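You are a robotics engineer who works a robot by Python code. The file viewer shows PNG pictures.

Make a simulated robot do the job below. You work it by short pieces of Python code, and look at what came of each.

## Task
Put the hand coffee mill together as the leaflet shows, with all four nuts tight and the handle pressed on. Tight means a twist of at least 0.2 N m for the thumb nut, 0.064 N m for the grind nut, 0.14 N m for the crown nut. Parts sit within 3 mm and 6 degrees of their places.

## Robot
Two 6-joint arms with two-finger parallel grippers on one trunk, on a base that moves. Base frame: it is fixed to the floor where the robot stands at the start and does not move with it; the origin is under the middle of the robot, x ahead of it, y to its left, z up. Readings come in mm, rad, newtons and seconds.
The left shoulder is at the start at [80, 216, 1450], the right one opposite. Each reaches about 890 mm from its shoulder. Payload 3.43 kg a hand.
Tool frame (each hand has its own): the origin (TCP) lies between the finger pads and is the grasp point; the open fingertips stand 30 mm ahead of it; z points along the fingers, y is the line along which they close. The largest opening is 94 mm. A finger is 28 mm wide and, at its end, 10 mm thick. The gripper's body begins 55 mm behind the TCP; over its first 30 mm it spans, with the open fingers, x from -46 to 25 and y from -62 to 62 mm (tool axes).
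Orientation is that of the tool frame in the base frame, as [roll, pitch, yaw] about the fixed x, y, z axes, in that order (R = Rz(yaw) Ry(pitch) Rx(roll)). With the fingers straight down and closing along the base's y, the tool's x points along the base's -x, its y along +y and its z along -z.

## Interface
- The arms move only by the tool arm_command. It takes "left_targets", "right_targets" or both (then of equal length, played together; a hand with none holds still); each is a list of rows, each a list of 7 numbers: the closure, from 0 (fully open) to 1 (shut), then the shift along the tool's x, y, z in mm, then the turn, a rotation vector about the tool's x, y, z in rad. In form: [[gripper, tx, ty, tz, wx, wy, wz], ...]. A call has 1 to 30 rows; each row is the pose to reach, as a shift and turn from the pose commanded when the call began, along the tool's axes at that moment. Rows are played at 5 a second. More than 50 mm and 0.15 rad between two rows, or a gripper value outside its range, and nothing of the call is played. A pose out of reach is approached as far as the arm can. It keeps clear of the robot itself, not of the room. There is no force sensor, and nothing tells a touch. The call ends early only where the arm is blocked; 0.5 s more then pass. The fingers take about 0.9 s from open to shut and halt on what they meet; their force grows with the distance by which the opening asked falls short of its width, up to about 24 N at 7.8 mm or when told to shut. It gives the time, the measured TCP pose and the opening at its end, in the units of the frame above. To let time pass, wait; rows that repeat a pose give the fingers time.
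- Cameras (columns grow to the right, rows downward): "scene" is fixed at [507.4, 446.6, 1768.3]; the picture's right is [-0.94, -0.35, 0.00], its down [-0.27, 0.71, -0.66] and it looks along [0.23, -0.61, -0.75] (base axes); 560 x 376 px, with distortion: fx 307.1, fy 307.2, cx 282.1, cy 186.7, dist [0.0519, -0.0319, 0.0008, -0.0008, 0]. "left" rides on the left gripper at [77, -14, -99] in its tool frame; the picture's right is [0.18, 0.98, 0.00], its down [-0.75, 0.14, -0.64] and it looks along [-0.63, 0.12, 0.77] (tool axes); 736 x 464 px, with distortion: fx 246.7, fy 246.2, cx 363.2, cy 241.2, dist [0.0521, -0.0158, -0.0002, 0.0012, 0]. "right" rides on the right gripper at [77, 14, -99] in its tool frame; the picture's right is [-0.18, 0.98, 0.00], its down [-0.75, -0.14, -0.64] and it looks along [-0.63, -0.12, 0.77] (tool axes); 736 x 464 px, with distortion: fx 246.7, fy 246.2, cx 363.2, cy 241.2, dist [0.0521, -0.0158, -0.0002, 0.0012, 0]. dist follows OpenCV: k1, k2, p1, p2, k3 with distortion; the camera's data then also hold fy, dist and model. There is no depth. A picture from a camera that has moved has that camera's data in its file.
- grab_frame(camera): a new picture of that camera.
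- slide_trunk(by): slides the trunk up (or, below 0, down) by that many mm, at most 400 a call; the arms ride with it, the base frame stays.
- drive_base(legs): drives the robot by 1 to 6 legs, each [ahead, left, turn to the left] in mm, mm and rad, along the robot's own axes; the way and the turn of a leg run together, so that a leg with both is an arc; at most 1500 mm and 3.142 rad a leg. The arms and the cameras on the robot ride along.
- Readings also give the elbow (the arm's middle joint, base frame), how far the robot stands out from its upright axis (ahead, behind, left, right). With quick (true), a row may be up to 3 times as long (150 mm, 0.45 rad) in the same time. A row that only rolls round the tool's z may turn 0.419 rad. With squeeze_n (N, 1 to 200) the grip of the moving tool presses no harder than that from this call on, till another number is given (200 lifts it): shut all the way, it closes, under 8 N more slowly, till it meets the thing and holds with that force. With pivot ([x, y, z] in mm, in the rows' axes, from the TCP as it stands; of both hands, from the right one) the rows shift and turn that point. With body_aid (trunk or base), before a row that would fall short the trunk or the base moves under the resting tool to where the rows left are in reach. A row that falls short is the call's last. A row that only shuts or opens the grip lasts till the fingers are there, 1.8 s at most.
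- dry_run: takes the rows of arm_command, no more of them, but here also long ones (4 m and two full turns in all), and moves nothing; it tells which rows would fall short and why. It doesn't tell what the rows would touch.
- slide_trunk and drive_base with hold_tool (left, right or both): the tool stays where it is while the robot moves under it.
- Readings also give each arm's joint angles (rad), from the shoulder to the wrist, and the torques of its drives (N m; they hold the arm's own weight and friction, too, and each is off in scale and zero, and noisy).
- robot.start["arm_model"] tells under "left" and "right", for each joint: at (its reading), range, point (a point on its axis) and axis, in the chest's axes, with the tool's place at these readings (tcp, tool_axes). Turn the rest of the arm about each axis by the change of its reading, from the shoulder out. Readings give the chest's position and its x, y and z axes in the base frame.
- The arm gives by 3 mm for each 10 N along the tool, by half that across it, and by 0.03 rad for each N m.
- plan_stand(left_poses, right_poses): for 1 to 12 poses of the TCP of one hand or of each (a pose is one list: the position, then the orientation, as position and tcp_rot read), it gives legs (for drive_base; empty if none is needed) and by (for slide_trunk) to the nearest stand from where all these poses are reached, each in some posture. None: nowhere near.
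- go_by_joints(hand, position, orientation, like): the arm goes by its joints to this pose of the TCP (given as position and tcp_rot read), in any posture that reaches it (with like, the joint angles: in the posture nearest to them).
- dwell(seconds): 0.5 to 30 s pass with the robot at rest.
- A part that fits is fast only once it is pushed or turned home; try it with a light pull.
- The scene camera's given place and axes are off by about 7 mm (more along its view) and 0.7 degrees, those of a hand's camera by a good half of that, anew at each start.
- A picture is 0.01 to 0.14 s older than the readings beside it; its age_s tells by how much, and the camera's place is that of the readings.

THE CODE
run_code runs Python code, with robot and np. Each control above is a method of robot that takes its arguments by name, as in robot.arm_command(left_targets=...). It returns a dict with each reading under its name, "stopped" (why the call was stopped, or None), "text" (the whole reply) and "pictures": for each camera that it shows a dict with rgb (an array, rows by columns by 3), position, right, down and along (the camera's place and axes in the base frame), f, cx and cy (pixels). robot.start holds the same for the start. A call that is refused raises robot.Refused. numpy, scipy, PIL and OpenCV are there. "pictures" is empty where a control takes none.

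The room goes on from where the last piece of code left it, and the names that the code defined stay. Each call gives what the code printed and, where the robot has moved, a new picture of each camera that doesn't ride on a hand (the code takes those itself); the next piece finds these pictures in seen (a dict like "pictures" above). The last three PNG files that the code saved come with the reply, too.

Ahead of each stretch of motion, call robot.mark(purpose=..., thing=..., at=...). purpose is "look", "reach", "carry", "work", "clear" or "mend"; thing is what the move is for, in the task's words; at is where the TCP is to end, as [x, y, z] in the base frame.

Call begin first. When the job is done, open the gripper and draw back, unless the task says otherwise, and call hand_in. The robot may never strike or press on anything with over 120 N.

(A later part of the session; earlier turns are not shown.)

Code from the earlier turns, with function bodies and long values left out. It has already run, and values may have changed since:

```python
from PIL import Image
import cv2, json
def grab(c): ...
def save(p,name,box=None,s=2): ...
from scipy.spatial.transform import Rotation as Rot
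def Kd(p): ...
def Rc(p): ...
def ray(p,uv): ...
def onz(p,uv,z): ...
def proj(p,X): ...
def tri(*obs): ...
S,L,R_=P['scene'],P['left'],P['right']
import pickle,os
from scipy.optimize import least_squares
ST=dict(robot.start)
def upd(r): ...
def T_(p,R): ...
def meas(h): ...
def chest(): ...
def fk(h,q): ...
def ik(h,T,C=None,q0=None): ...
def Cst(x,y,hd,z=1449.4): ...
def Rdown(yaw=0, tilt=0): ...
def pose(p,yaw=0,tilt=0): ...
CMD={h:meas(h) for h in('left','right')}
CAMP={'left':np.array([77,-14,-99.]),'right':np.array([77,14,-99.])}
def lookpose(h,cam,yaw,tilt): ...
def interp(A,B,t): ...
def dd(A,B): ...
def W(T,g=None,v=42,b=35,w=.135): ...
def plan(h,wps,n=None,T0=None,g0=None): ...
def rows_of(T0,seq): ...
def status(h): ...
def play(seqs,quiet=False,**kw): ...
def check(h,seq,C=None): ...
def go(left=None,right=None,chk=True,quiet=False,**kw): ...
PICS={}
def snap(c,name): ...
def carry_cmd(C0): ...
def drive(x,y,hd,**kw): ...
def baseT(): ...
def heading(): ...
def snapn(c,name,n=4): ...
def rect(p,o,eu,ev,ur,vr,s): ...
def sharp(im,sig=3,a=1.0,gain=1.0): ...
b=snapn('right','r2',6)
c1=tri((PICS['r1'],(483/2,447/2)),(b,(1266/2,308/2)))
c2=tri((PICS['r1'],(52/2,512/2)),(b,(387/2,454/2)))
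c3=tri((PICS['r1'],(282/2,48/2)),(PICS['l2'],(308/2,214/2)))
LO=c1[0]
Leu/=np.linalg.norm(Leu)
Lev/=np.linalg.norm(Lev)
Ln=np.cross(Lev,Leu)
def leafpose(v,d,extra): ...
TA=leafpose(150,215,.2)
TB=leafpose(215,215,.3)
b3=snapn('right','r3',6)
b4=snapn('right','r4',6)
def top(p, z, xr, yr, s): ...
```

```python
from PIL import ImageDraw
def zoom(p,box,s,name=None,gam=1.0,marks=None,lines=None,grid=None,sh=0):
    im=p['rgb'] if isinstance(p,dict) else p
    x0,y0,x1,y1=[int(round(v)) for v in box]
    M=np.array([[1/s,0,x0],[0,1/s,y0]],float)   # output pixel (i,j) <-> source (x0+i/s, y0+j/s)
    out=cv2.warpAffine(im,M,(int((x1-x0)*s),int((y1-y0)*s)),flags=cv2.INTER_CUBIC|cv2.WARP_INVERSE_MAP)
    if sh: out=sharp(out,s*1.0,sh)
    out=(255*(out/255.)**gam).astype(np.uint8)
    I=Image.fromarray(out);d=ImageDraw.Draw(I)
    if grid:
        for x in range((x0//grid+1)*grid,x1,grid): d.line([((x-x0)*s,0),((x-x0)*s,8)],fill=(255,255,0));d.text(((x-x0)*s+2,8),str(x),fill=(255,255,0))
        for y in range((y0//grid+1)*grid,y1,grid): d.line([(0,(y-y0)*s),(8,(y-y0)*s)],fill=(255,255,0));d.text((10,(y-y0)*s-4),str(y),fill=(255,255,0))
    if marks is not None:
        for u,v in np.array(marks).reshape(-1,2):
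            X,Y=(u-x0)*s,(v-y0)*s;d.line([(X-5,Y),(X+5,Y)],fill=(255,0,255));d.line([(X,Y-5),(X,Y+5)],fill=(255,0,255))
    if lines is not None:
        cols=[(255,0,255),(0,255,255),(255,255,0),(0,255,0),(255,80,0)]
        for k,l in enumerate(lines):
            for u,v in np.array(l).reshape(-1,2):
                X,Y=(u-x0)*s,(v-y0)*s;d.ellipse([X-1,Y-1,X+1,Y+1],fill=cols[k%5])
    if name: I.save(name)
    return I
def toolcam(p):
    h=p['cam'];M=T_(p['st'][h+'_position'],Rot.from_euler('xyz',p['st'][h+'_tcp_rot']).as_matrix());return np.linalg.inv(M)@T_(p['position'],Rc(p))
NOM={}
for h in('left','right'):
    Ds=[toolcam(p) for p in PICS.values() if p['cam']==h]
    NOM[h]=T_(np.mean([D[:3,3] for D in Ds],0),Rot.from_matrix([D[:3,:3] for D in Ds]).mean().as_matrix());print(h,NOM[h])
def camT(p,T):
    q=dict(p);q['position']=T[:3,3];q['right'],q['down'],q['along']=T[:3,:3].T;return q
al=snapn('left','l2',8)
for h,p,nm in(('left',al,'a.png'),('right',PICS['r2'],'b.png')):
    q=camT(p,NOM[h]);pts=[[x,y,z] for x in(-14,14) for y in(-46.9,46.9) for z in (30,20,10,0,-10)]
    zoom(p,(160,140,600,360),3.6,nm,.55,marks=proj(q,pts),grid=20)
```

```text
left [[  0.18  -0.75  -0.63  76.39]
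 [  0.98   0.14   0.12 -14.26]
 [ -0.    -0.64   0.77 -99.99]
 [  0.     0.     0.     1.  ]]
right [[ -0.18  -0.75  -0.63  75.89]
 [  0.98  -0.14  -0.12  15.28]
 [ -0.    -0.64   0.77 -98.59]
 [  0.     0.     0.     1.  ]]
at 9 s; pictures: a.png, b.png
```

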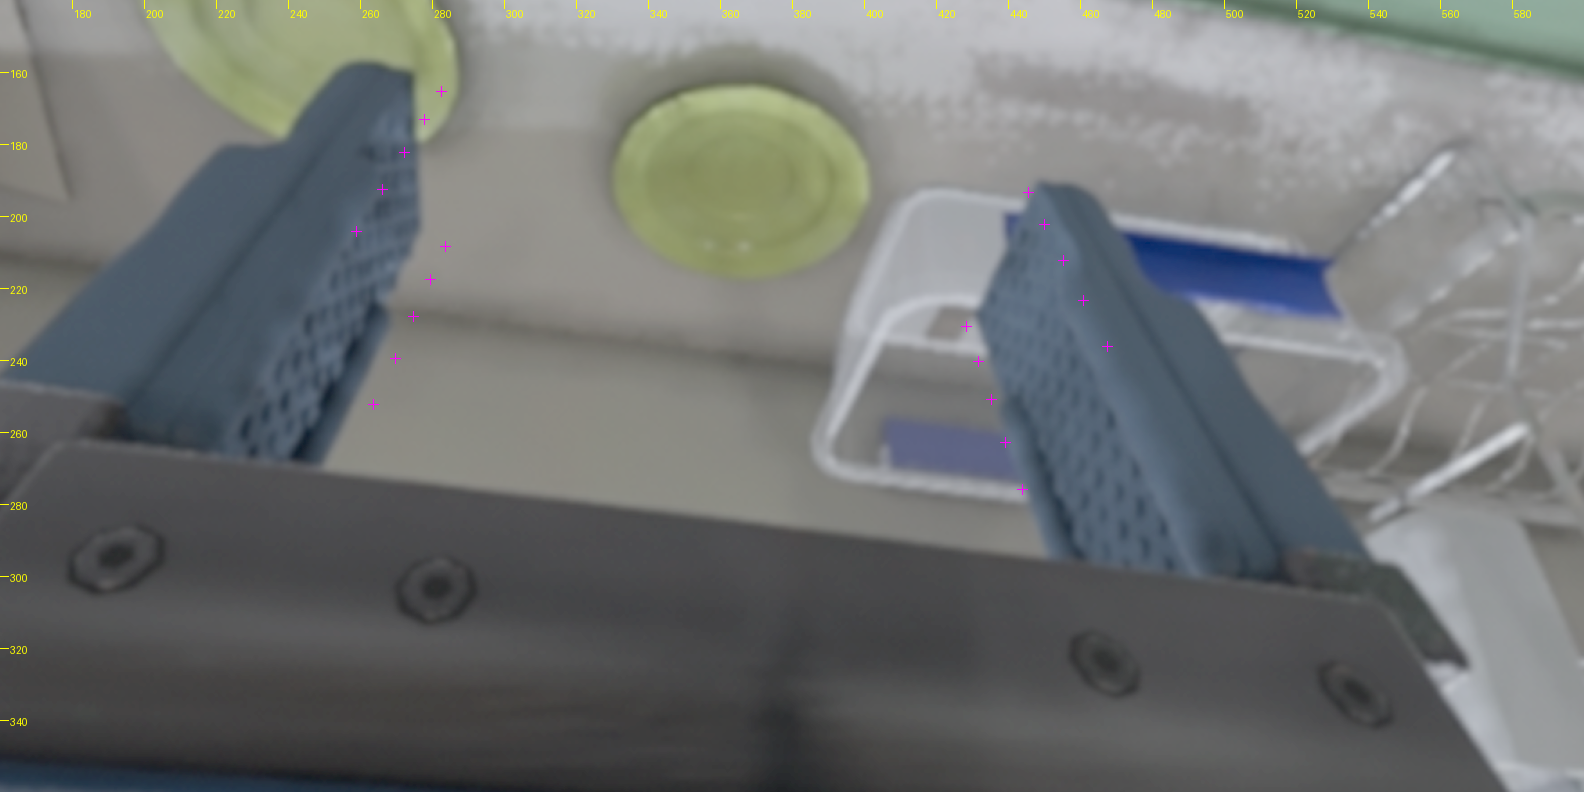

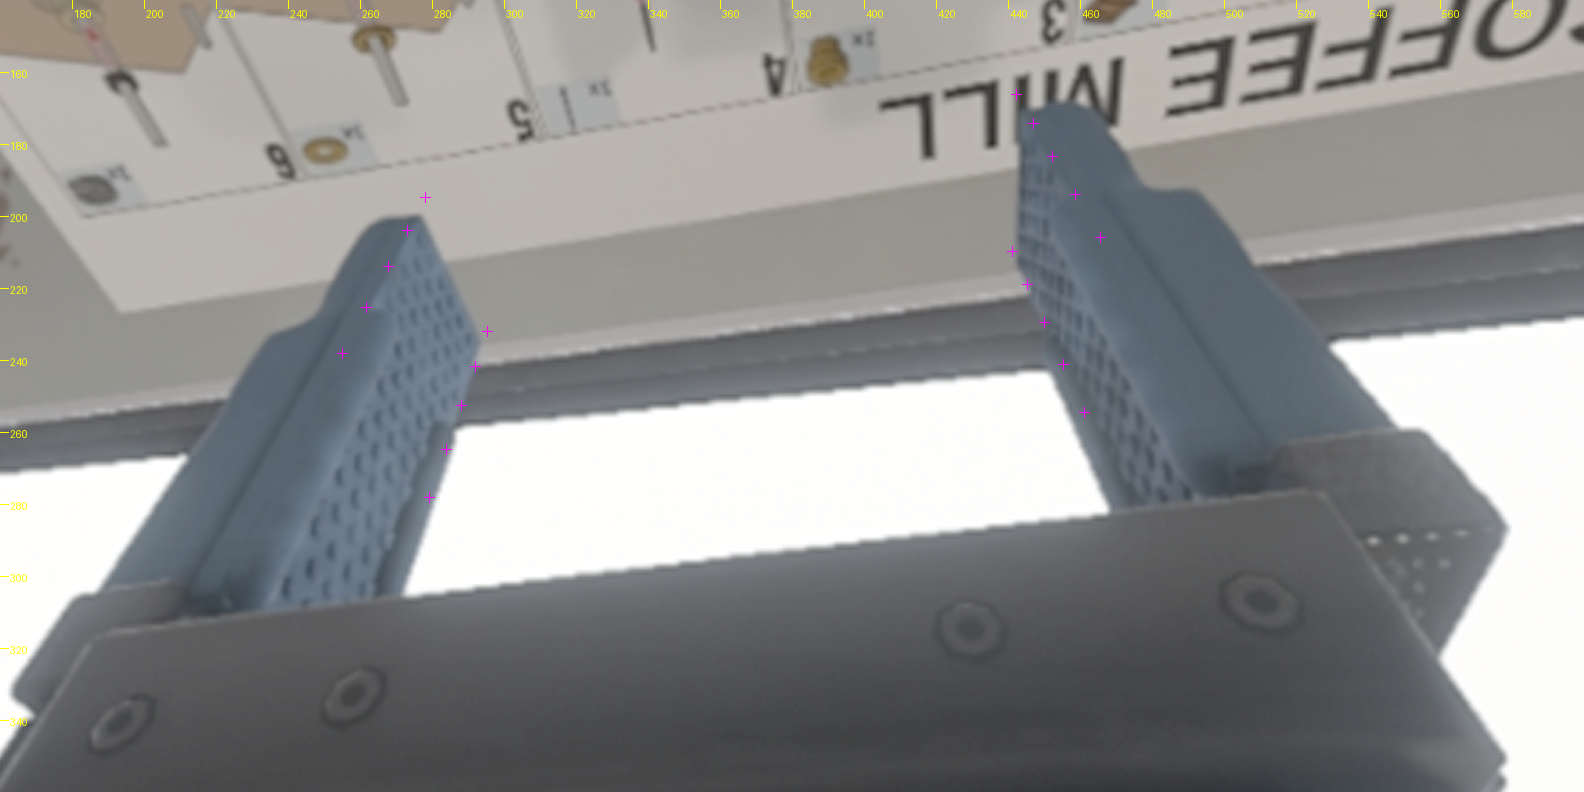

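```python
def zz(X,Y): return np.array([160+X/3.6,140+Y/3.6])
GOBS={'left':[(116,557),(436,589),(1105,663),(1356,693),(413,73),(420,232),(1038,182),(978,316),(60,441),(1380,598)],
      'right':[(121,723),(353,695),(970,629),(1261,602),(421,216),(480,342),(1020,114),(1016,268),(95,635),(1320,491)]}
GOBS={h:np.array([zz(*u) for u in v]) for h,v in GOBS.items()}
INTR={h:PICS[h[0]+'0'] for h in('left','right')}
def pj(p,T,X):
    X=np.atleast_2d(X);Y=(X-T[:3,3])@T[:3,:3];x=Y[:,0]/Y[:,2];y=Y[:,1]/Y[:,2];r2=x*x+y*y;k1,k2,p1,p2,k3=p['dist']
    f=1+k1*r2+k2*r2*r2
    return np.c_[(x*f+2*p1*x*y+p2*(r2+2*x*x))*p['f']+p['cx'],(y*f+p1*(r2+2*y*y)+2*p2*x*y)*p['fy']+p['cy']]
def dT(x): return T_(x[:3],Rot.from_rotvec(np.array(x[3:6])/1000).as_matrix())
def mount(h,x): return T_(NOM[h][:3,3]+x[:3],Rot.from_rotvec(np.array(x[3:6])/1000).as_matrix()@NOM[h][:3,:3])
def gpts(g):
    sx,sz,y1,y2,hx,zt,px,py,pz,yt=g
    return np.array([[sx,-y1,sz],[sx,-y2,sz],[sx,y2,sz],[sx,y1,sz],[hx,-yt,zt],[-hx,-yt,zt],[hx,yt,zt],[-hx,yt,zt],[px,-py,pz],[px,py,pz]])
GW=np.array([.3]*4+[.8]*4+[1.]*2)[:,None]
def gres(x):
    r=[]
    for i,h in enumerate(('left','right')):
        r+=list(((pj(INTR[h],mount(h,x[6*i:6*i+6]),gpts(x[12:22]))-GOBS[h])/GW).ravel())
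        r+=list(x[6*i:6*i+3]/2.8)+list(x[6*i+3:6*i+6]/4.5)
    r+=[(x[16]-14)/1.,(x[17]-30)/.7,(x[21]-46.9)/.4]
    return np.array(r)
g0=[25,-60,45,25,14,30,25,50,-50,46.9]
s=least_squares(gres,np.r_[np.zeros(12),g0]);print(s.x[:6],s.x[6:12],s.x[12:],s.fun)
print(np.sqrt(np.diag(np.linalg.inv(s.jac.T@s.jac))))
XG=s.x.copy();MNT={'left':mount('left',XG[:6]),'right':mount('right',XG[6:12])}
```

```text
[-4.59  1.85  4.67 -0.5  -2.75 -0.69] [ 1.03  0.15  1.79 -1.17  3.11 -1.6 ] [ 24.17 -62.88  39.19  21.51  13.45  29.6   23.48  46.9  -54.14  47.39] [-0.12  0.44 -0.01 -0.2   0.09 -0.35 -0.09 -0.17  0.5  -0.12  0.73  0.    0.17  0.15 -0.88  0.59  0.04 -0.28  0.23  0.93 -1.64  0.66  1.67 -0.11 -0.61 -0.15
 -0.34 -0.33  0.28  0.26  0.16  0.19 -0.21  0.09 -0.18  0.11  0.37  0.83  0.11 -0.    0.06 -1.52  0.31 -0.25 -0.05 -0.32  0.37  0.05  0.64 -0.26  0.69 -0.36
 -0.55 -0.58  1.23]
[0.69 0.33 1.1  1.47 3.45 2.03 0.72 0.4  1.11 1.61 3.46 2.31 0.87 1.05 0.67 0.37 0.21 0.67 0.92 0.84 1.12 0.34]
at 9 s; pictures: none, as the robot has not moved
```

```python
print('scale',[onz(S,(u/3,v/3),875) for u,v in [(435,885),(608,980),(300,1055),(535,1125)]])
print('bin',[onz(S,(u/3,v/3),300) for u,v in [(905,990),(1042,1060)]])
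robot.mark(purpose='reach',thing='cloth that covers the parts',at=[780,130,1000])
r=drive(160,-248,-.3)
for h in CMD: print(status(h))
a=snapn('left','l3');b=snapn('right','r5')
zoom(a,(0,0,736,464),2,'l.png',.8);zoom(b,(0,0,736,464),2,'r.png',.9)
```

```text
scale [array([1008.32,  252.11,  875.  ]), array([805.98, 270.6 , 875.  ]), array([1023.13,  415.02,  875.  ]), array([804.08, 389.87, 875.  ])]
bin [array([576.46,  14.9 , 300.  ]), array([365.55,  33.47, 300.  ])]
drive None [156.5, -243.9, -0.305] [159.2, -247.1, 1449.6] [799.0, 385.0, 372.0, 530.0]
left p=[ 834.  -434.1 1129.9] dp=[ 0.58  2.7  -0.15] dr=[-3.59  2.59  2.12] w=93.8 q=[-0.33  0.84  0.    1.13 -0.08 -1.74  0.31]
right p=[ 753.2 -920.6 1030.9] dp=[0.39 5.05 0.8 ] dr=[1.26 0.95 5.78] w=93.8 q=[ 0.39  0.8   0.    0.78  0.14 -0.91 -0.41]
at 11 s; pictures: scene, l.png, r.png
```

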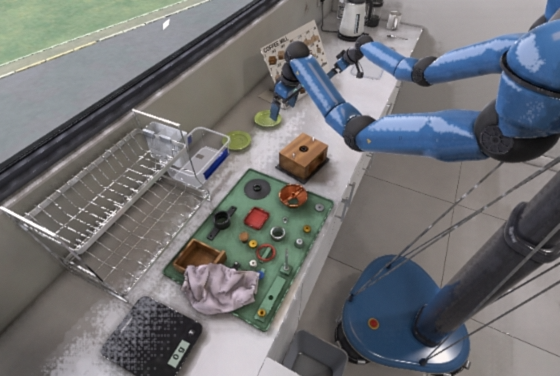

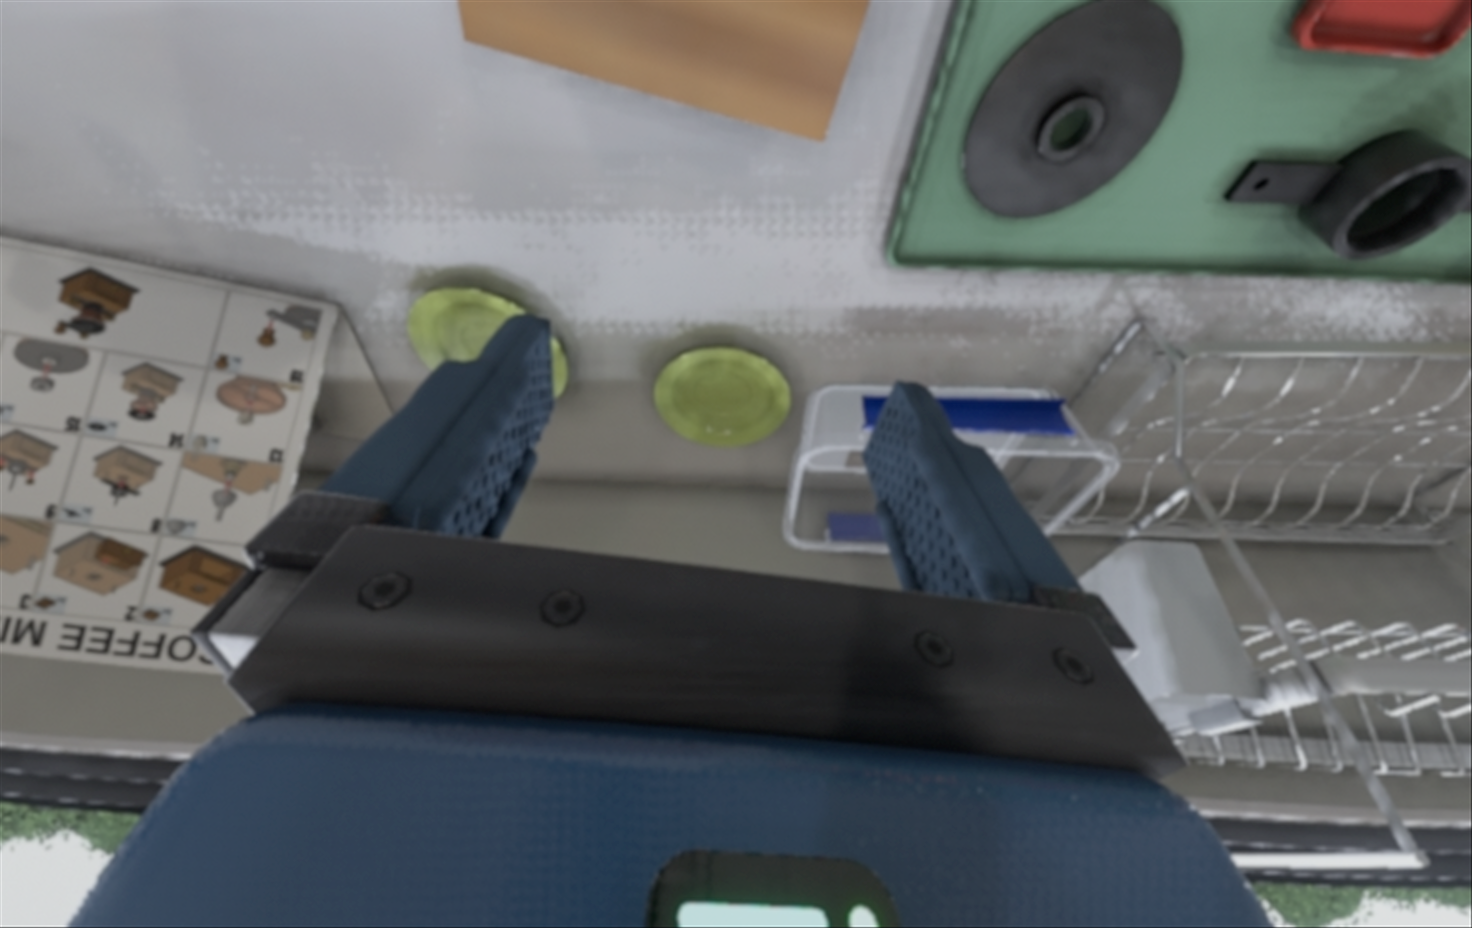

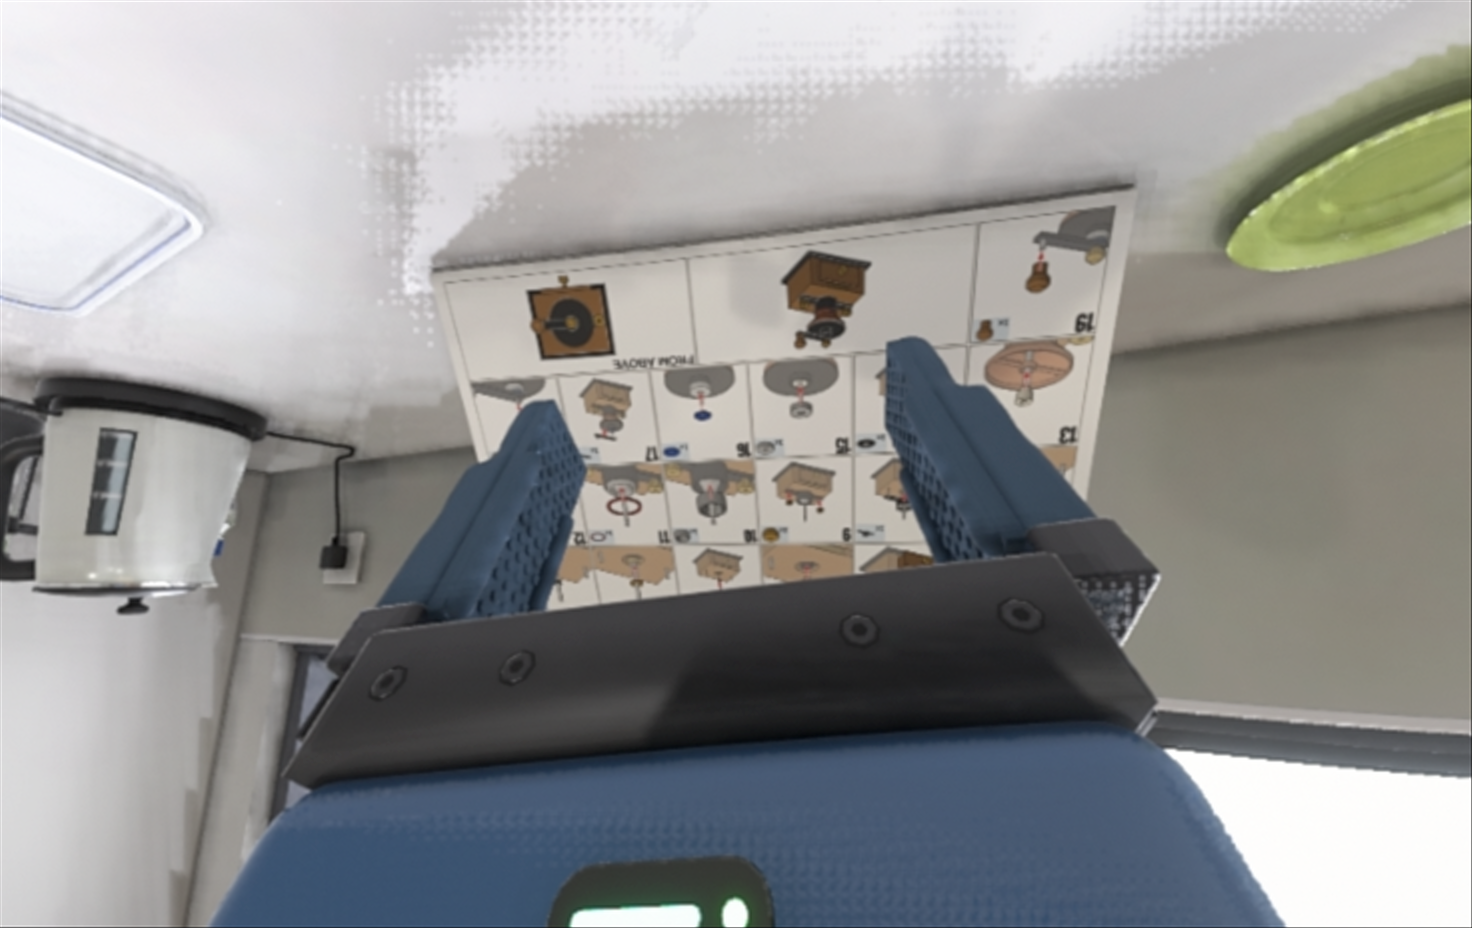

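```python
def st_T(st,h): return T_(st[h+'_position'],Rot.from_euler('xyz',st[h+'_tcp_rot']).as_matrix())
def avgT(Ts,w=None):
    return T_(np.average([T[:3,3] for T in Ts],0,weights=w),Rot.from_matrix([T[:3,:3] for T in Ts]).mean(weights=w).as_matrix())
NOM0={h:NOM[h].copy() for h in NOM}
def toolpose(p):
    h=p['cam'];return avgT([st_T(p['st'],h),T_(p['position'],Rc(p))@np.linalg.inv(NOM0[h])])
def cal(n):
    p=PICS[n]
    if p['cam']=='scene': return camT(p,SCN) if 'SCN' in globals() else p
    return camT(p,p.get('T',toolpose(p))@MNT[p['cam']])
print('shaft top',tri((S,(860/3,745/3)),(cal('l1'),(790/2,52/2))))
print('housing corner',tri((S,(836/3,457/3)),(cal('l3'),(825/2,140/2)),(cal('l2'),(942/2,124/2))))
print('housing corner2',tri((S,(910/3,398/3)),(cal('l3'),(465/2,40/2))))
print('mat corner',tri((cal('l1'),(272/2,328/2)),(cal('l3'),(890/2,262/2)),(cal('l2'),(935/2,270/2))))
print('lid hub',tri((cal('l1'),(344/2,272/2)),(cal('l3'),(1069/2,129/2)),(cal('l2'),(1132/2,165/2))))
print('carrier hole',tri((cal('l3'),(1261/2,184/2)),(cal('l2'),(1270/2,248/2))))
TLc=pose([790,130,1060],0.1,.2)
TRh=lookpose('right',np.array([480,-490,1030.]),0.12,.55)
print(TRh[:3,3])
wl=[pose([790,-150,1110],-.1,.3),TLc];wr=[W(pose([640,-700,1020],-.25,.6),b=150),TRh]
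for h,w in(('left',wl),('right',wr)): print(check(h,plan(h,w)))
```

```text
shaft top (array([653.11,  28.37, 994.41]), array([1.88, 1.88]))
housing corner (array([ 840.34, -395.5 ,  936.9 ]), array([0.77, 0.92, 1.08]))
housing corner2 (array([ 788.27, -546.09,  936.3 ]), array([2.31, 2.31]))
mat corner (array([ 949.46, -339.69,  861.79]), array([0.43, 1.73, 1.92]))
lid hub (array([ 877.66, -254.03,  863.05]), array([1.17, 1.35, 1.69]))
carrier hole (array([ 914.59, -143.48,  875.02]), array([0.21, 0.21]))
[ 598.22 -489.85  985.85]
(np.float64(4.92655647420362e-13), 7, array([ 0.7 ,  0.46,  0.  ,  1.62,  0.06, -1.88, -0.28]))
(np.float64(4.302367689335618e-12), 11, array([-0.22, -0.07,  0.  ,  2.  ,  0.11, -1.38, -0.19]))
at 11 s; pictures: none, as the robot has not moved
```

```python
go(left=wl,right=wr)
a=snapn('left','l4');b=snapn('right','r6')
zoom(a,(0,0,736,464),2,'l.png',.8);zoom(b,(0,0,736,464),2,'r.png',.9)
```

```text
t 14.5 left p=[ 788.8  133.6 1060.7] dp=[-1.2  3.6  0.7] dr=[-3.7   1.64 -2.12] w=93.8 q=[ 0.71  0.46  0.    1.61  0.07 -1.88 -0.29] chest z 1449.9
t 14.5 right p=[ 593.2 -486.6  986.5] dp=[-5.02  3.25  0.65] dr=[-1.35 -0.17  3.76] w=93.8 q=[-0.23 -0.08  0.    2.01  0.1  -1.39 -0.18] chest z 1449.9
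at 14 s; pictures: scene, l.png, r.png
```

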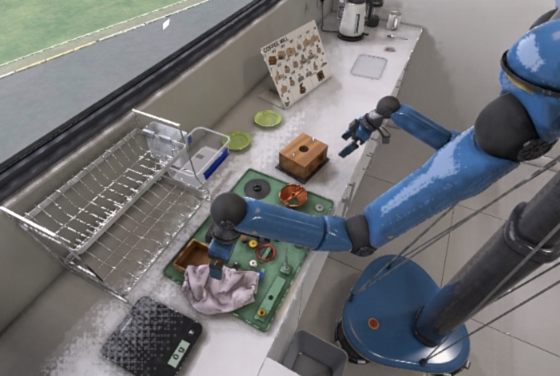

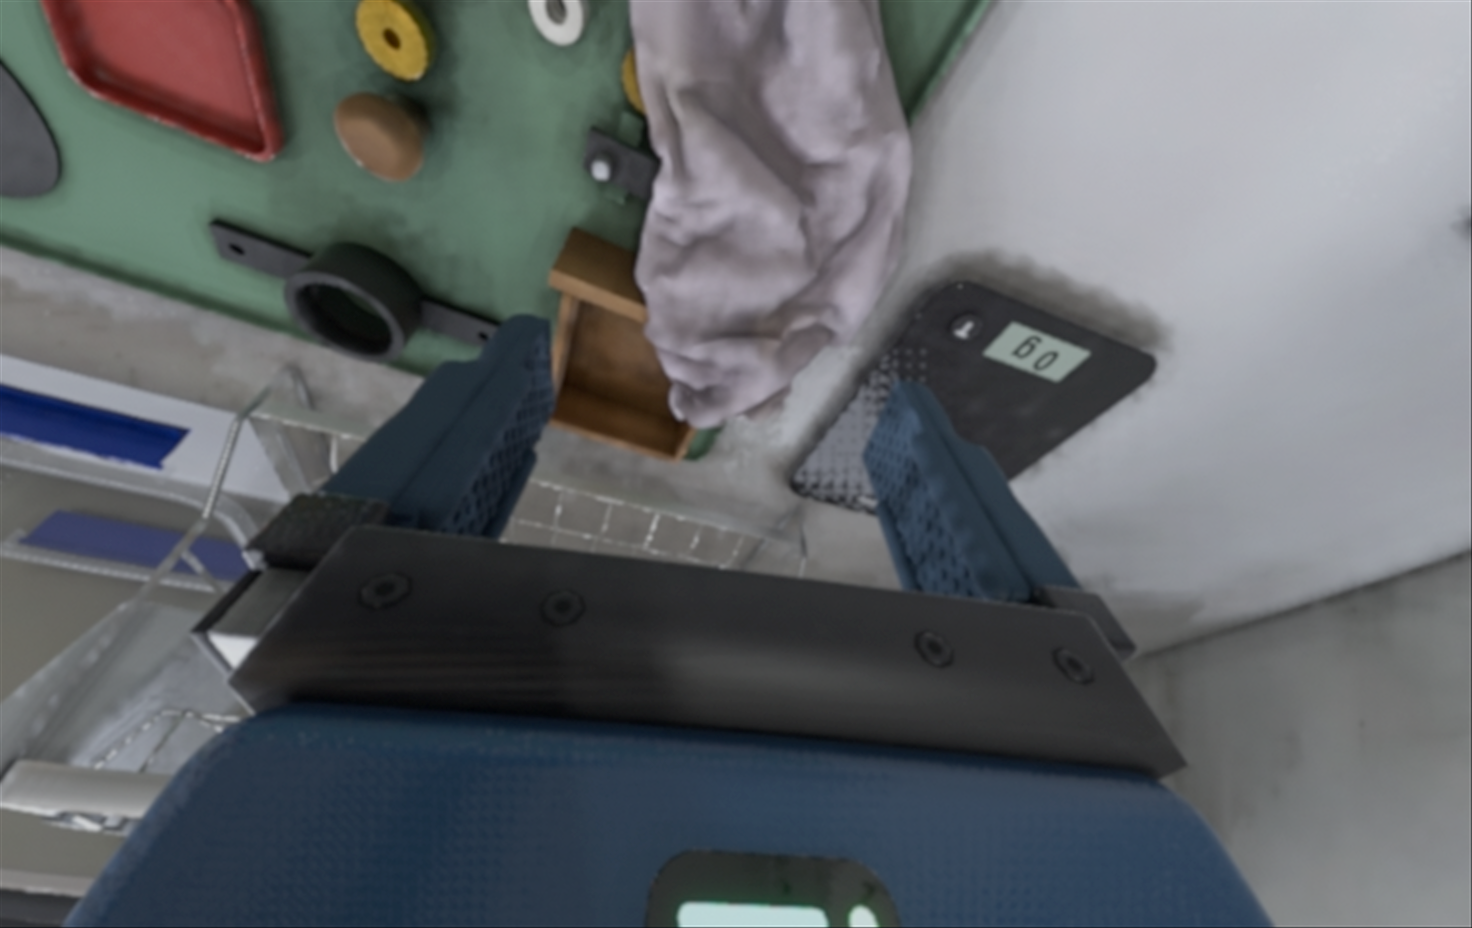

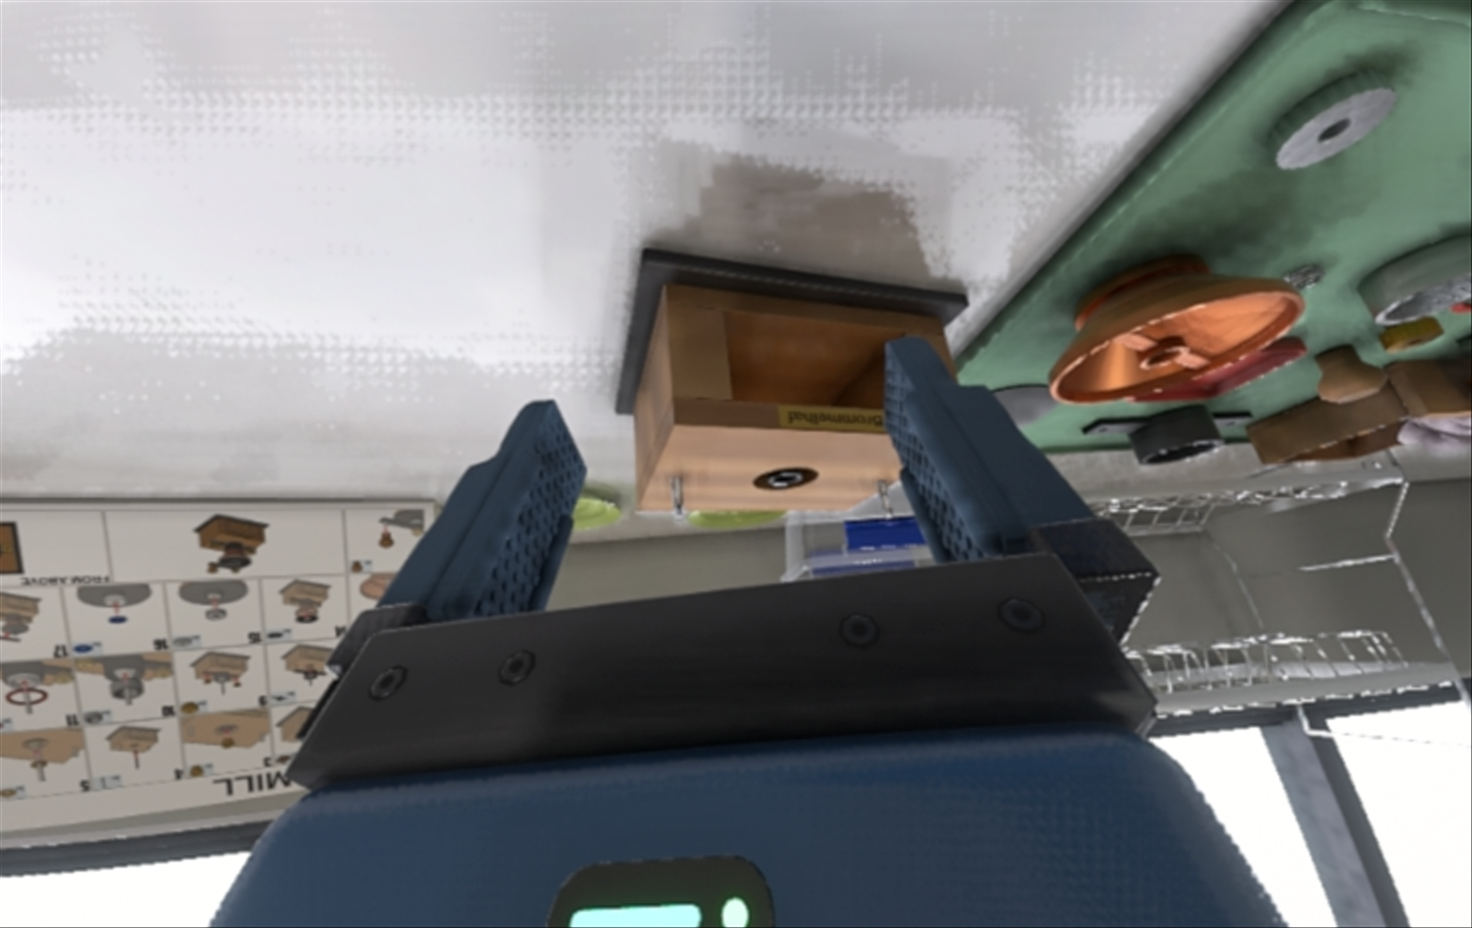

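```python
HIST={'left':[],'right':[]}
def sync(h,T=None,verbose=False):
    # the arm's true aim = E * my CMD ; fit E on readings in free air
    HIST[h].append((CMD[h].copy(),meas(h) if T is None else T))
    H=HIST[h][-25:];c=CMD[h][:3,3].copy()
    def E(x): 
        Rm=Rot.from_rotvec(x[3:]/1000).as_matrix();return T_(c+x[:3]-Rm@c,Rm)
    def f(x):
        e=E(x);r=[]
        for C,M in H:
            A=e@C;r+=list((A[:3,3]-M[:3,3])/.8)+list(Rot.from_matrix(A[:3,:3]@M[:3,:3].T).as_rotvec()*1000/2.5)
        return r
    s=least_squares(f,np.zeros(6));e=E(s.x)
    CMD[h]=e@CMD[h];HIST[h]=[(e@C,M) for C,M in HIST[h]]
    if verbose: print('sync',h,s.x,'rms',np.sqrt(np.mean(s.fun**2)))
sync('left',toolpose(PICS['l4']),True);sync('right',toolpose(PICS['r6']),True)
def sweep(names,xr,yr,zs,s=2,win=13):
    sc=[]
    for z in zs:
        ims=[cv2.cvtColor(top(cal(n),z,xr,yr,s),cv2.COLOR_RGB2GRAY).astype(np.float32) for n in names]
        ims=[cv2.GaussianBlur(i,(0,0),1.2) for i in ims]
        B=lambda i:cv2.GaussianBlur(i,(0,0),win)
        ims=[i-cv2.GaussianBlur(i,(0,0),8) for i in ims]
        sc.append(B(ims[0]*ims[1])/np.sqrt(B(ims[0]**2)*B(ims[1]**2)+1))
    sc=np.array(sc);return np.array(zs)[sc.argmax(0)],sc.max(0)
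xr,yr=(680,980),(20,260)
Z,Q=sweep(['l1','l4'],xr,yr,np.arange(856,945,1.5),2,9)
import matplotlib;matplotlib.use('Agg');import matplotlib.pyplot as plt
fig,ax=plt.subplots(1,3,figsize=(19,8))
ext=[yr[1],yr[0],xr[0],xr[1]]
m=ax[0].imshow(np.where(Q>.6,Z,np.nan),extent=ext,cmap='turbo');plt.colorbar(m,ax=ax[0])
ax[1].imshow(top(cal('l1'),895,xr,yr,3),extent=ext);ax[2].imshow(top(cal('l4'),895,xr,yr,3),extent=ext)
plt.tight_layout();plt.savefig('a.png',dpi=90);plt.close()
zoom(PICS['r0'],(640,220,736,390),6,'b.png',.8,grid=10)
```

```text
sync left [-1.64  3.51 -0.57 -5.05  2.25 -1.64] rms 4.8158599407230705e-12
sync right [-4.66  2.9   1.7  -2.15  0.    3.15] rms 5.358588103551294e-13
Traceback (most recent call last):
  File "code16", line 29, in <module>
    import matplotlib;matplotlib.use('Agg');import matplotlib.pyplot as plt
    ^^^^^^^^^^^^^^^^^
ModuleNotFoundError: No module named 'matplotlib'
at 14 s; pictures: none, as the robot has not moved
```

```python
def gridtop(im,xr,yr,s,step=20):
    I=Image.fromarray(im);d=ImageDraw.Draw(I)
    for x in range(int(np.ceil(xr[0]/step))*step,int(xr[1]),step): d.text((2,(xr[1]-x)*s-5),str(x),fill=(255,255,0));d.line([(24,(xr[1]-x)*s),(32,(xr[1]-x)*s)],fill=(255,255,0))
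    for y in range(int(np.ceil(yr[0]/step))*step,int(yr[1]),step): d.text(((yr[1]-y)*s-8,10),str(y),fill=(255,255,0));d.line([((yr[1]-y)*s,0),((yr[1]-y)*s,8)],fill=(255,255,0))
    return np.array(I)
col=cv2.applyColorMap(np.clip((Z-856)/(930-856)*255,0,255).astype(np.uint8),cv2.COLORMAP_TURBO)[...,::-1].copy();col[Q<.6]=0
col=cv2.resize(col,None,fx=1.25,fy=1.25,interpolation=cv2.INTER_NEAREST)
im=np.hstack([gridtop(x,xr,yr,2.5) for x in (col,sharp(top(cal('l1'),895,xr,yr,2.5),3,.7,1.3),sharp(top(cal('l4'),895,xr,yr,2.5),3,.7,1.3))])
Image.fromarray(im).save('a.png')
ys=list(range(220,50,-10));print('    ',ys)
for x in range(950,690,-10): print(x,[int(Z[(xr[1]-x)*2,(yr[1]-y)*2]) if Q[(xr[1]-x)*2,(yr[1]-y)*2]>.6 else 0 for y in ys])
zoom(PICS['r0'],(640,220,736,390),6,'b.png',.8,grid=10)
```

```text
[220, 210, 200, 190, 180, 170, 160, 150, 140, 130, 120, 110, 100, 90, 80, 70, 60]
950 [0, 0, 0, 883, 0, 856, 0, 892, 893, 892, 910, 910, 908, 905, 904, 889, 887]
940 [890, 0, 0, 0, 0, 863, 896, 895, 895, 895, 893, 919, 916, 914, 911, 889, 889]
930 [0, 856, 0, 0, 0, 0, 899, 901, 895, 895, 892, 928, 925, 923, 920, 889, 889]
920 [892, 862, 0, 868, 0, 896, 902, 889, 889, 890, 886, 944, 944, 932, 929, 890, 890]
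910 [887, 902, 0, 869, 884, 902, 0, 904, 895, 887, 890, 887, 944, 940, 940, 889, 892]
900 [0, 902, 910, 872, 883, 902, 872, 911, 895, 893, 892, 889, 884, 944, 0, 890, 893]
890 [0, 0, 911, 880, 884, 878, 881, 901, 901, 899, 898, 886, 889, 883, 881, 892, 895]
880 [0, 0, 0, 886, 890, 889, 902, 904, 905, 905, 0, 892, 892, 890, 890, 887, 892]
870 [863, 0, 0, 0, 892, 890, 905, 901, 907, 908, 932, 896, 895, 889, 887, 887, 893]
860 [868, 874, 878, 880, 887, 893, 896, 899, 902, 902, 904, 901, 899, 890, 890, 893, 856]
850 [872, 877, 880, 881, 886, 889, 890, 893, 868, 899, 0, 904, 902, 889, 887, 895, 856]
840 [872, 880, 881, 883, 889, 889, 890, 893, 886, 893, 899, 898, 887, 884, 886, 0, 856]
830 [872, 886, 889, 880, 883, 890, 895, 889, 896, 892, 895, 899, 883, 880, 0, 0, 0]
820 [871, 883, 901, 878, 880, 883, 896, 898, 901, 890, 892, 0, 881, 880, 880, 880, 877]
810 [0, 877, 877, 877, 877, 881, 887, 890, 892, 892, 893, 890, 884, 881, 880, 878, 878]
800 [869, 874, 872, 874, 878, 884, 887, 893, 869, 893, 895, 893, 890, 886, 880, 859, 857]
790 [863, 869, 872, 875, 878, 877, 880, 886, 880, 895, 895, 896, 892, 884, 863, 857, 0]
780 [865, 868, 875, 878, 877, 877, 877, 878, 887, 889, 892, 893, 889, 881, 0, 860, 872]
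770 [865, 869, 875, 877, 880, 878, 877, 878, 878, 889, 886, 889, 889, 880, 875, 0, 872]
760 [869, 878, 856, 877, 878, 880, 884, 883, 883, 877, 875, 889, 887, 878, 875, 0, 872]
750 [856, 856, 856, 860, 878, 883, 889, 0, 871, 866, 868, 0, 0, 0, 0, 0, 0]
740 [856, 856, 856, 857, 889, 892, 886, 878, 881, 0, 0, 0, 0, 0, 0, 0, 0]
730 [856, 856, 856, 856, 872, 913, 919, 0, 0, 0, 0, 0, 0, 0, 0, 0, 0]
720 [0, 0, 0, 0, 0, 0, 0, 0, 0, 0, 0, 0, 0, 0, 0, 0, 0]
710 [0, 0, 0, 0, 0, 0, 0, 0, 0, 0, 0, 0, 0, 0, 0, 0, 0]
700 [0, 0, 0, 0, 0, 0, 0, 0, 0, 0, 0, 0, 0, 0, 0, 0, 0]
at 14 s; pictures: a.png, b.png
```

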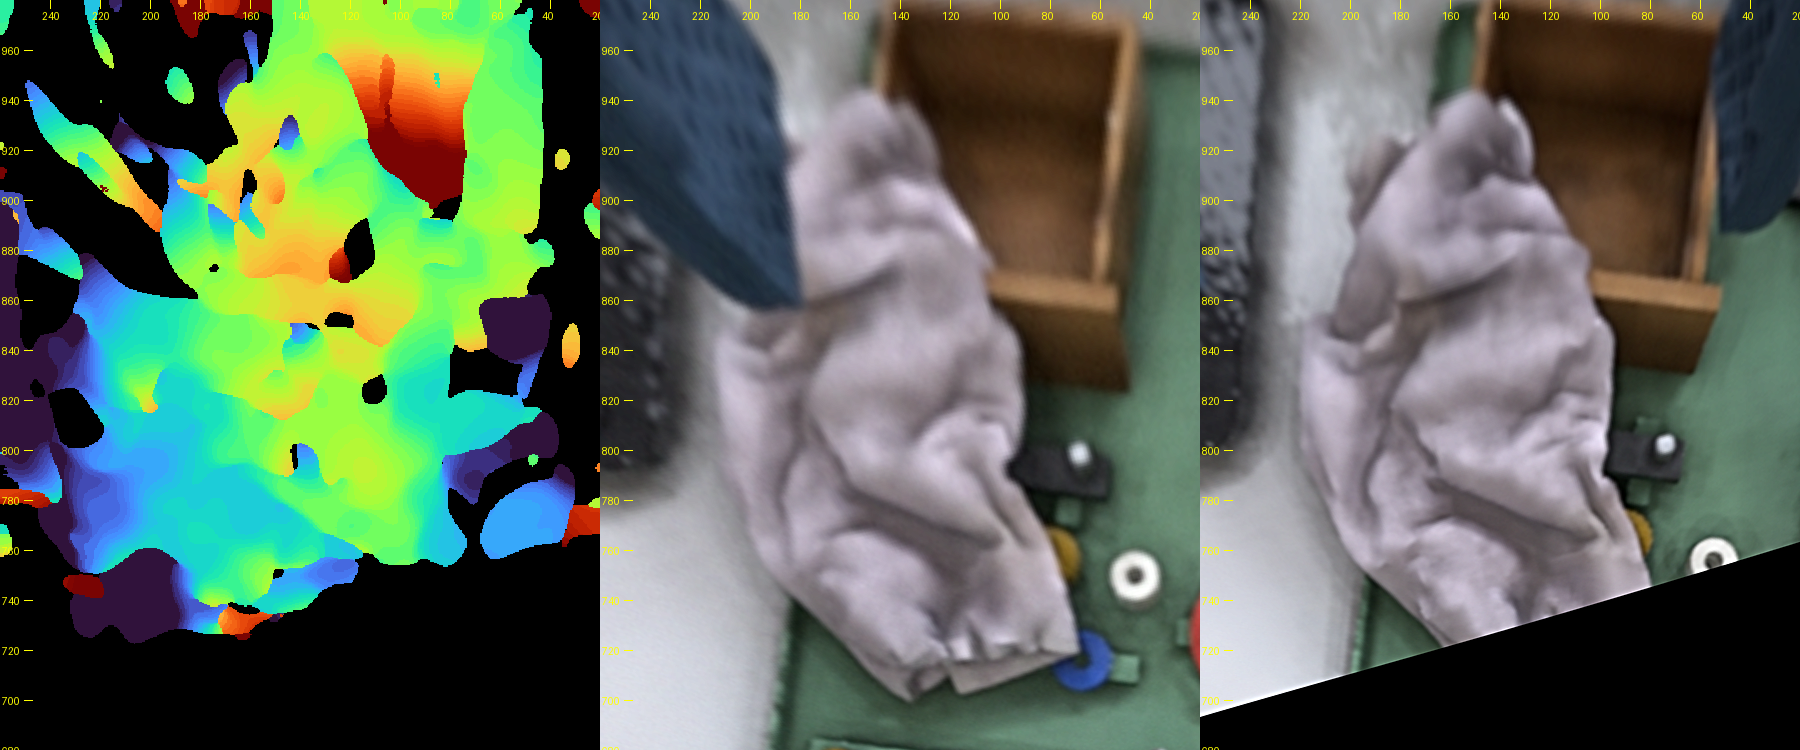

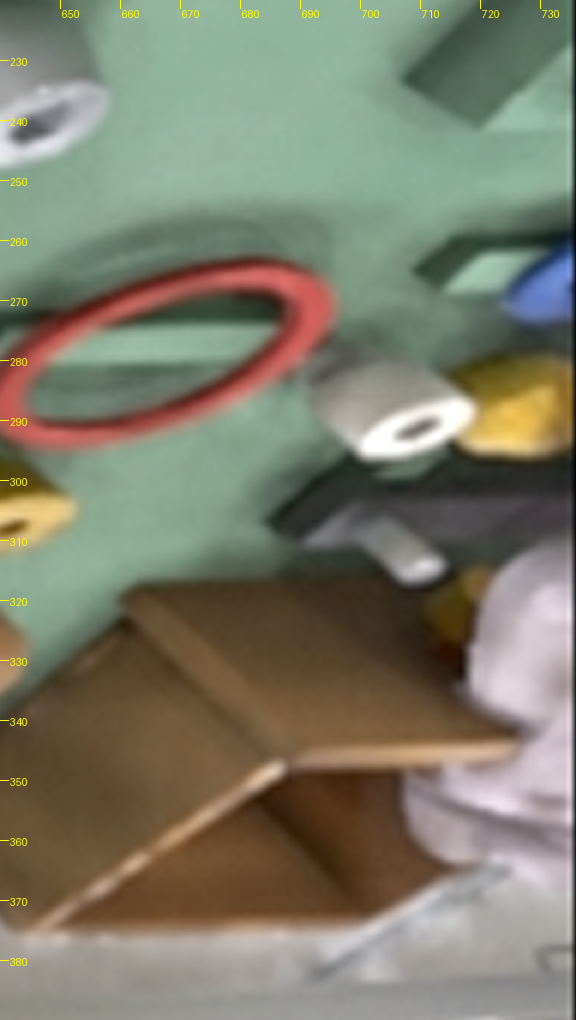

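```python
def gw(w): return float(np.clip(1-w/93.8,0,1))
def grip(h,g,n=1,**kw): return play({h:[(CMD[h].copy(),g)]*n},**kw)
CL=np.array([844,160,902.])
robot.mark(purpose='reach',thing='cloth that covers the parts',at=list(map(float,CL)))
go(left=[W(pose(CL+[0,0,50],-.12,0),gw(60)),W(pose(CL,-.12,0),v=20)])
a=snap('left','l5')
grip('left',1.0)
b=snap('left','l6')
zoom(a,(130,60,600,320),3,'a.png',.8);zoom(b,(130,60,600,320),3,'b.png',.8)
```

```text
t 16.9 left p=[848.1 163.8 909.4] dp=[4.1 3.8 7.4] dr=[-0.36 -8.01  3.41] w=58.6 q=[ 0.7   0.9   0.    0.35  0.   -1.24 -0.51] chest z 1449.6
t 18.8 left p=[845.3 160.1 901.3] dp=[ 1.3  0.1 -0.7] dr=[-1.23  3.17  5.41] w=7.1 q=[ 0.69  0.92  0.    0.28  0.   -1.2  -0.51] chest z 1448.8
at 20 s; pictures: scene, a.png, b.png
```

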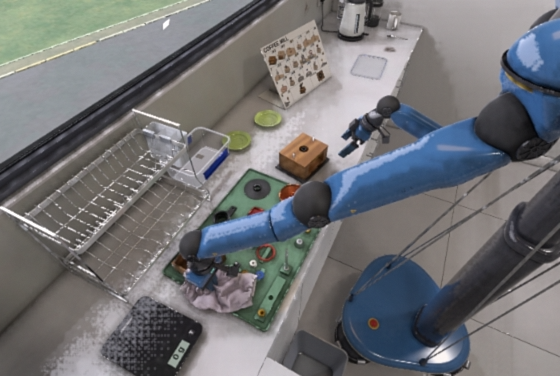

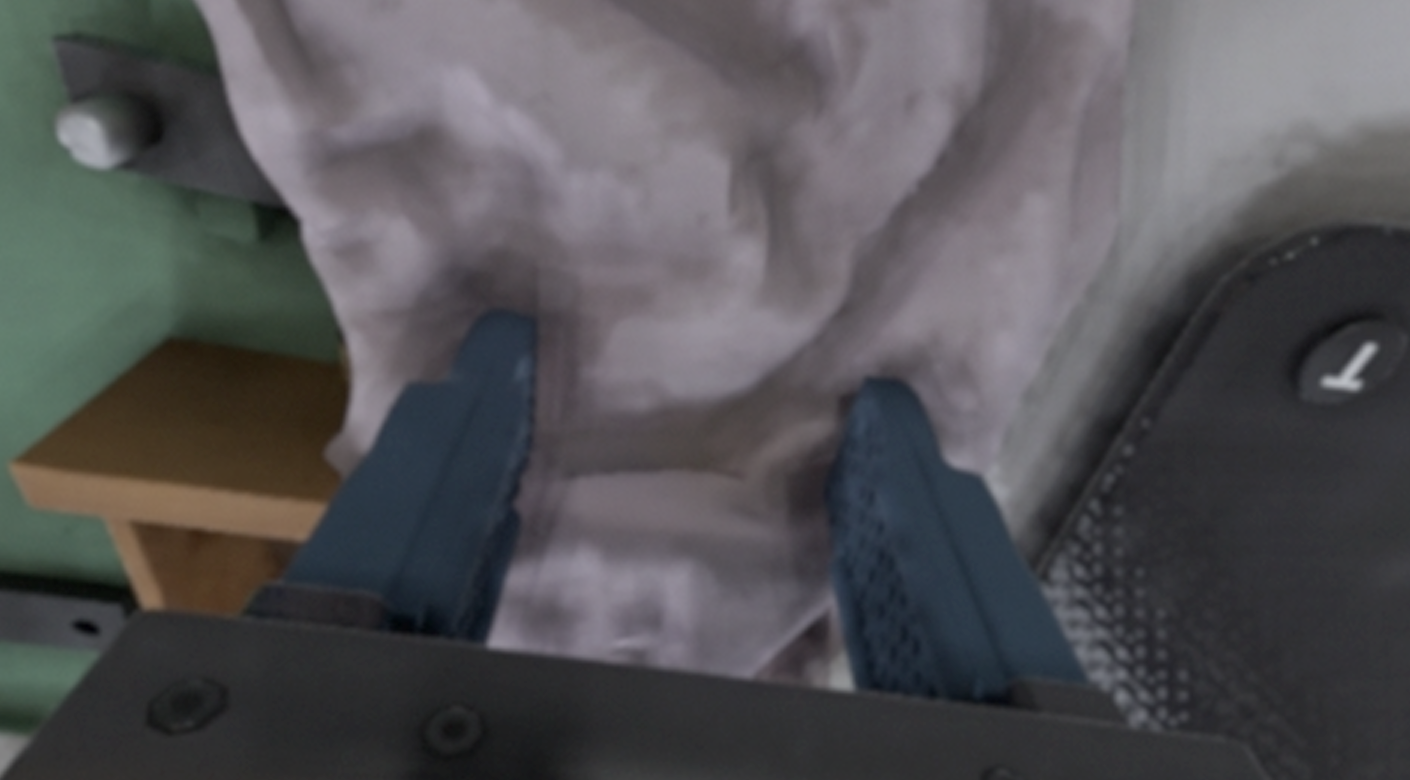

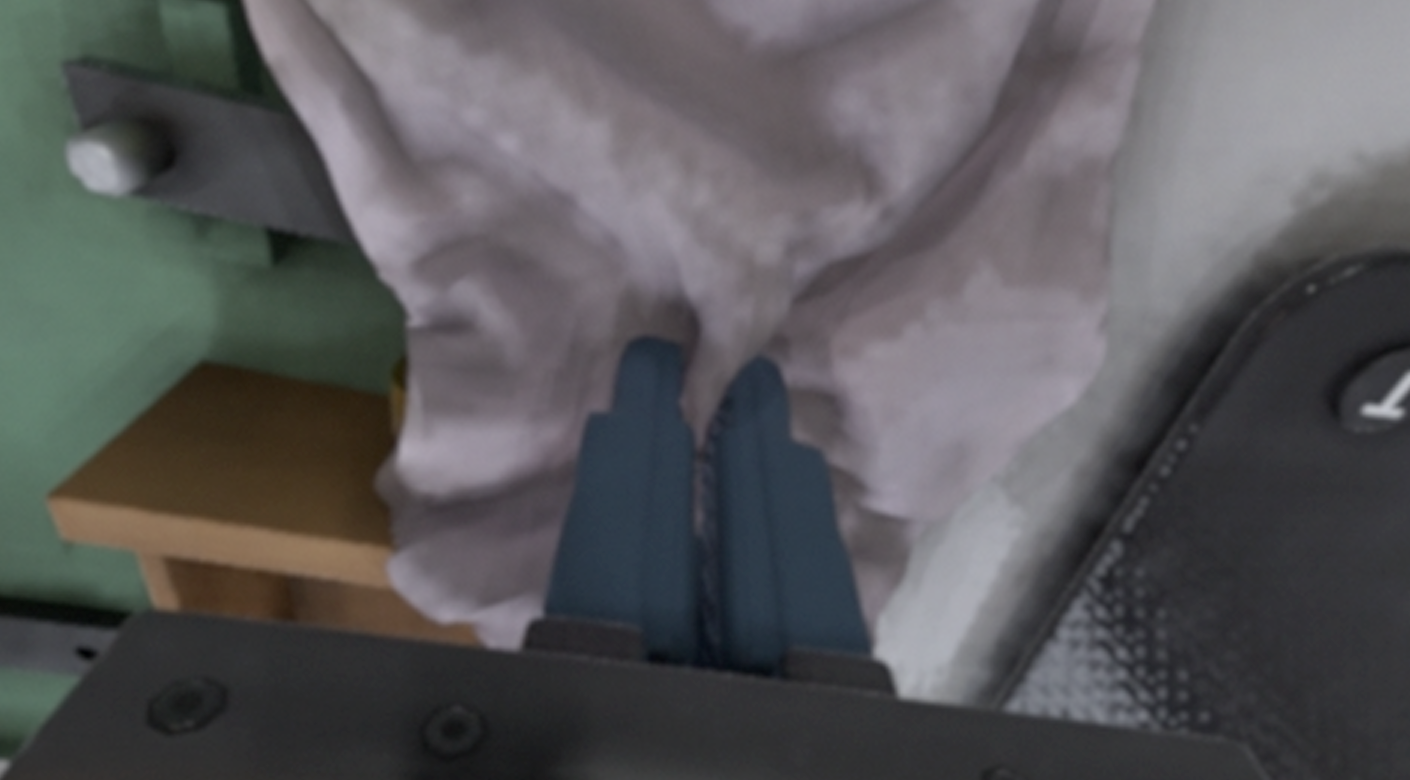

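```python
robot.mark(purpose='carry',thing='cloth that covers the parts',at=[680,385,900])
go(left=[W(pose(CL+[0,5,70],-.12,0),v=25),W(pose([835,200,1110],-.12,0.05),v=35)])
a=snap('left','l7');s=snapn('scene','s1')
zoom(a,(0,0,736,464),2,'a.png',.8);zoom(s,(140,150,340,350),6,'b.png')
```

```text
t 22.0 left p=[ 833.7  199.3 1110.4] dp=[-1.3 -0.7  0.4] dr=[7.65 0.1  3.78] w=7.1 q=[ 0.77  0.78  0.    1.21  0.02 -1.94 -0.58] chest z 1448.8
at 24 s; pictures: scene, a.png, b.png
```

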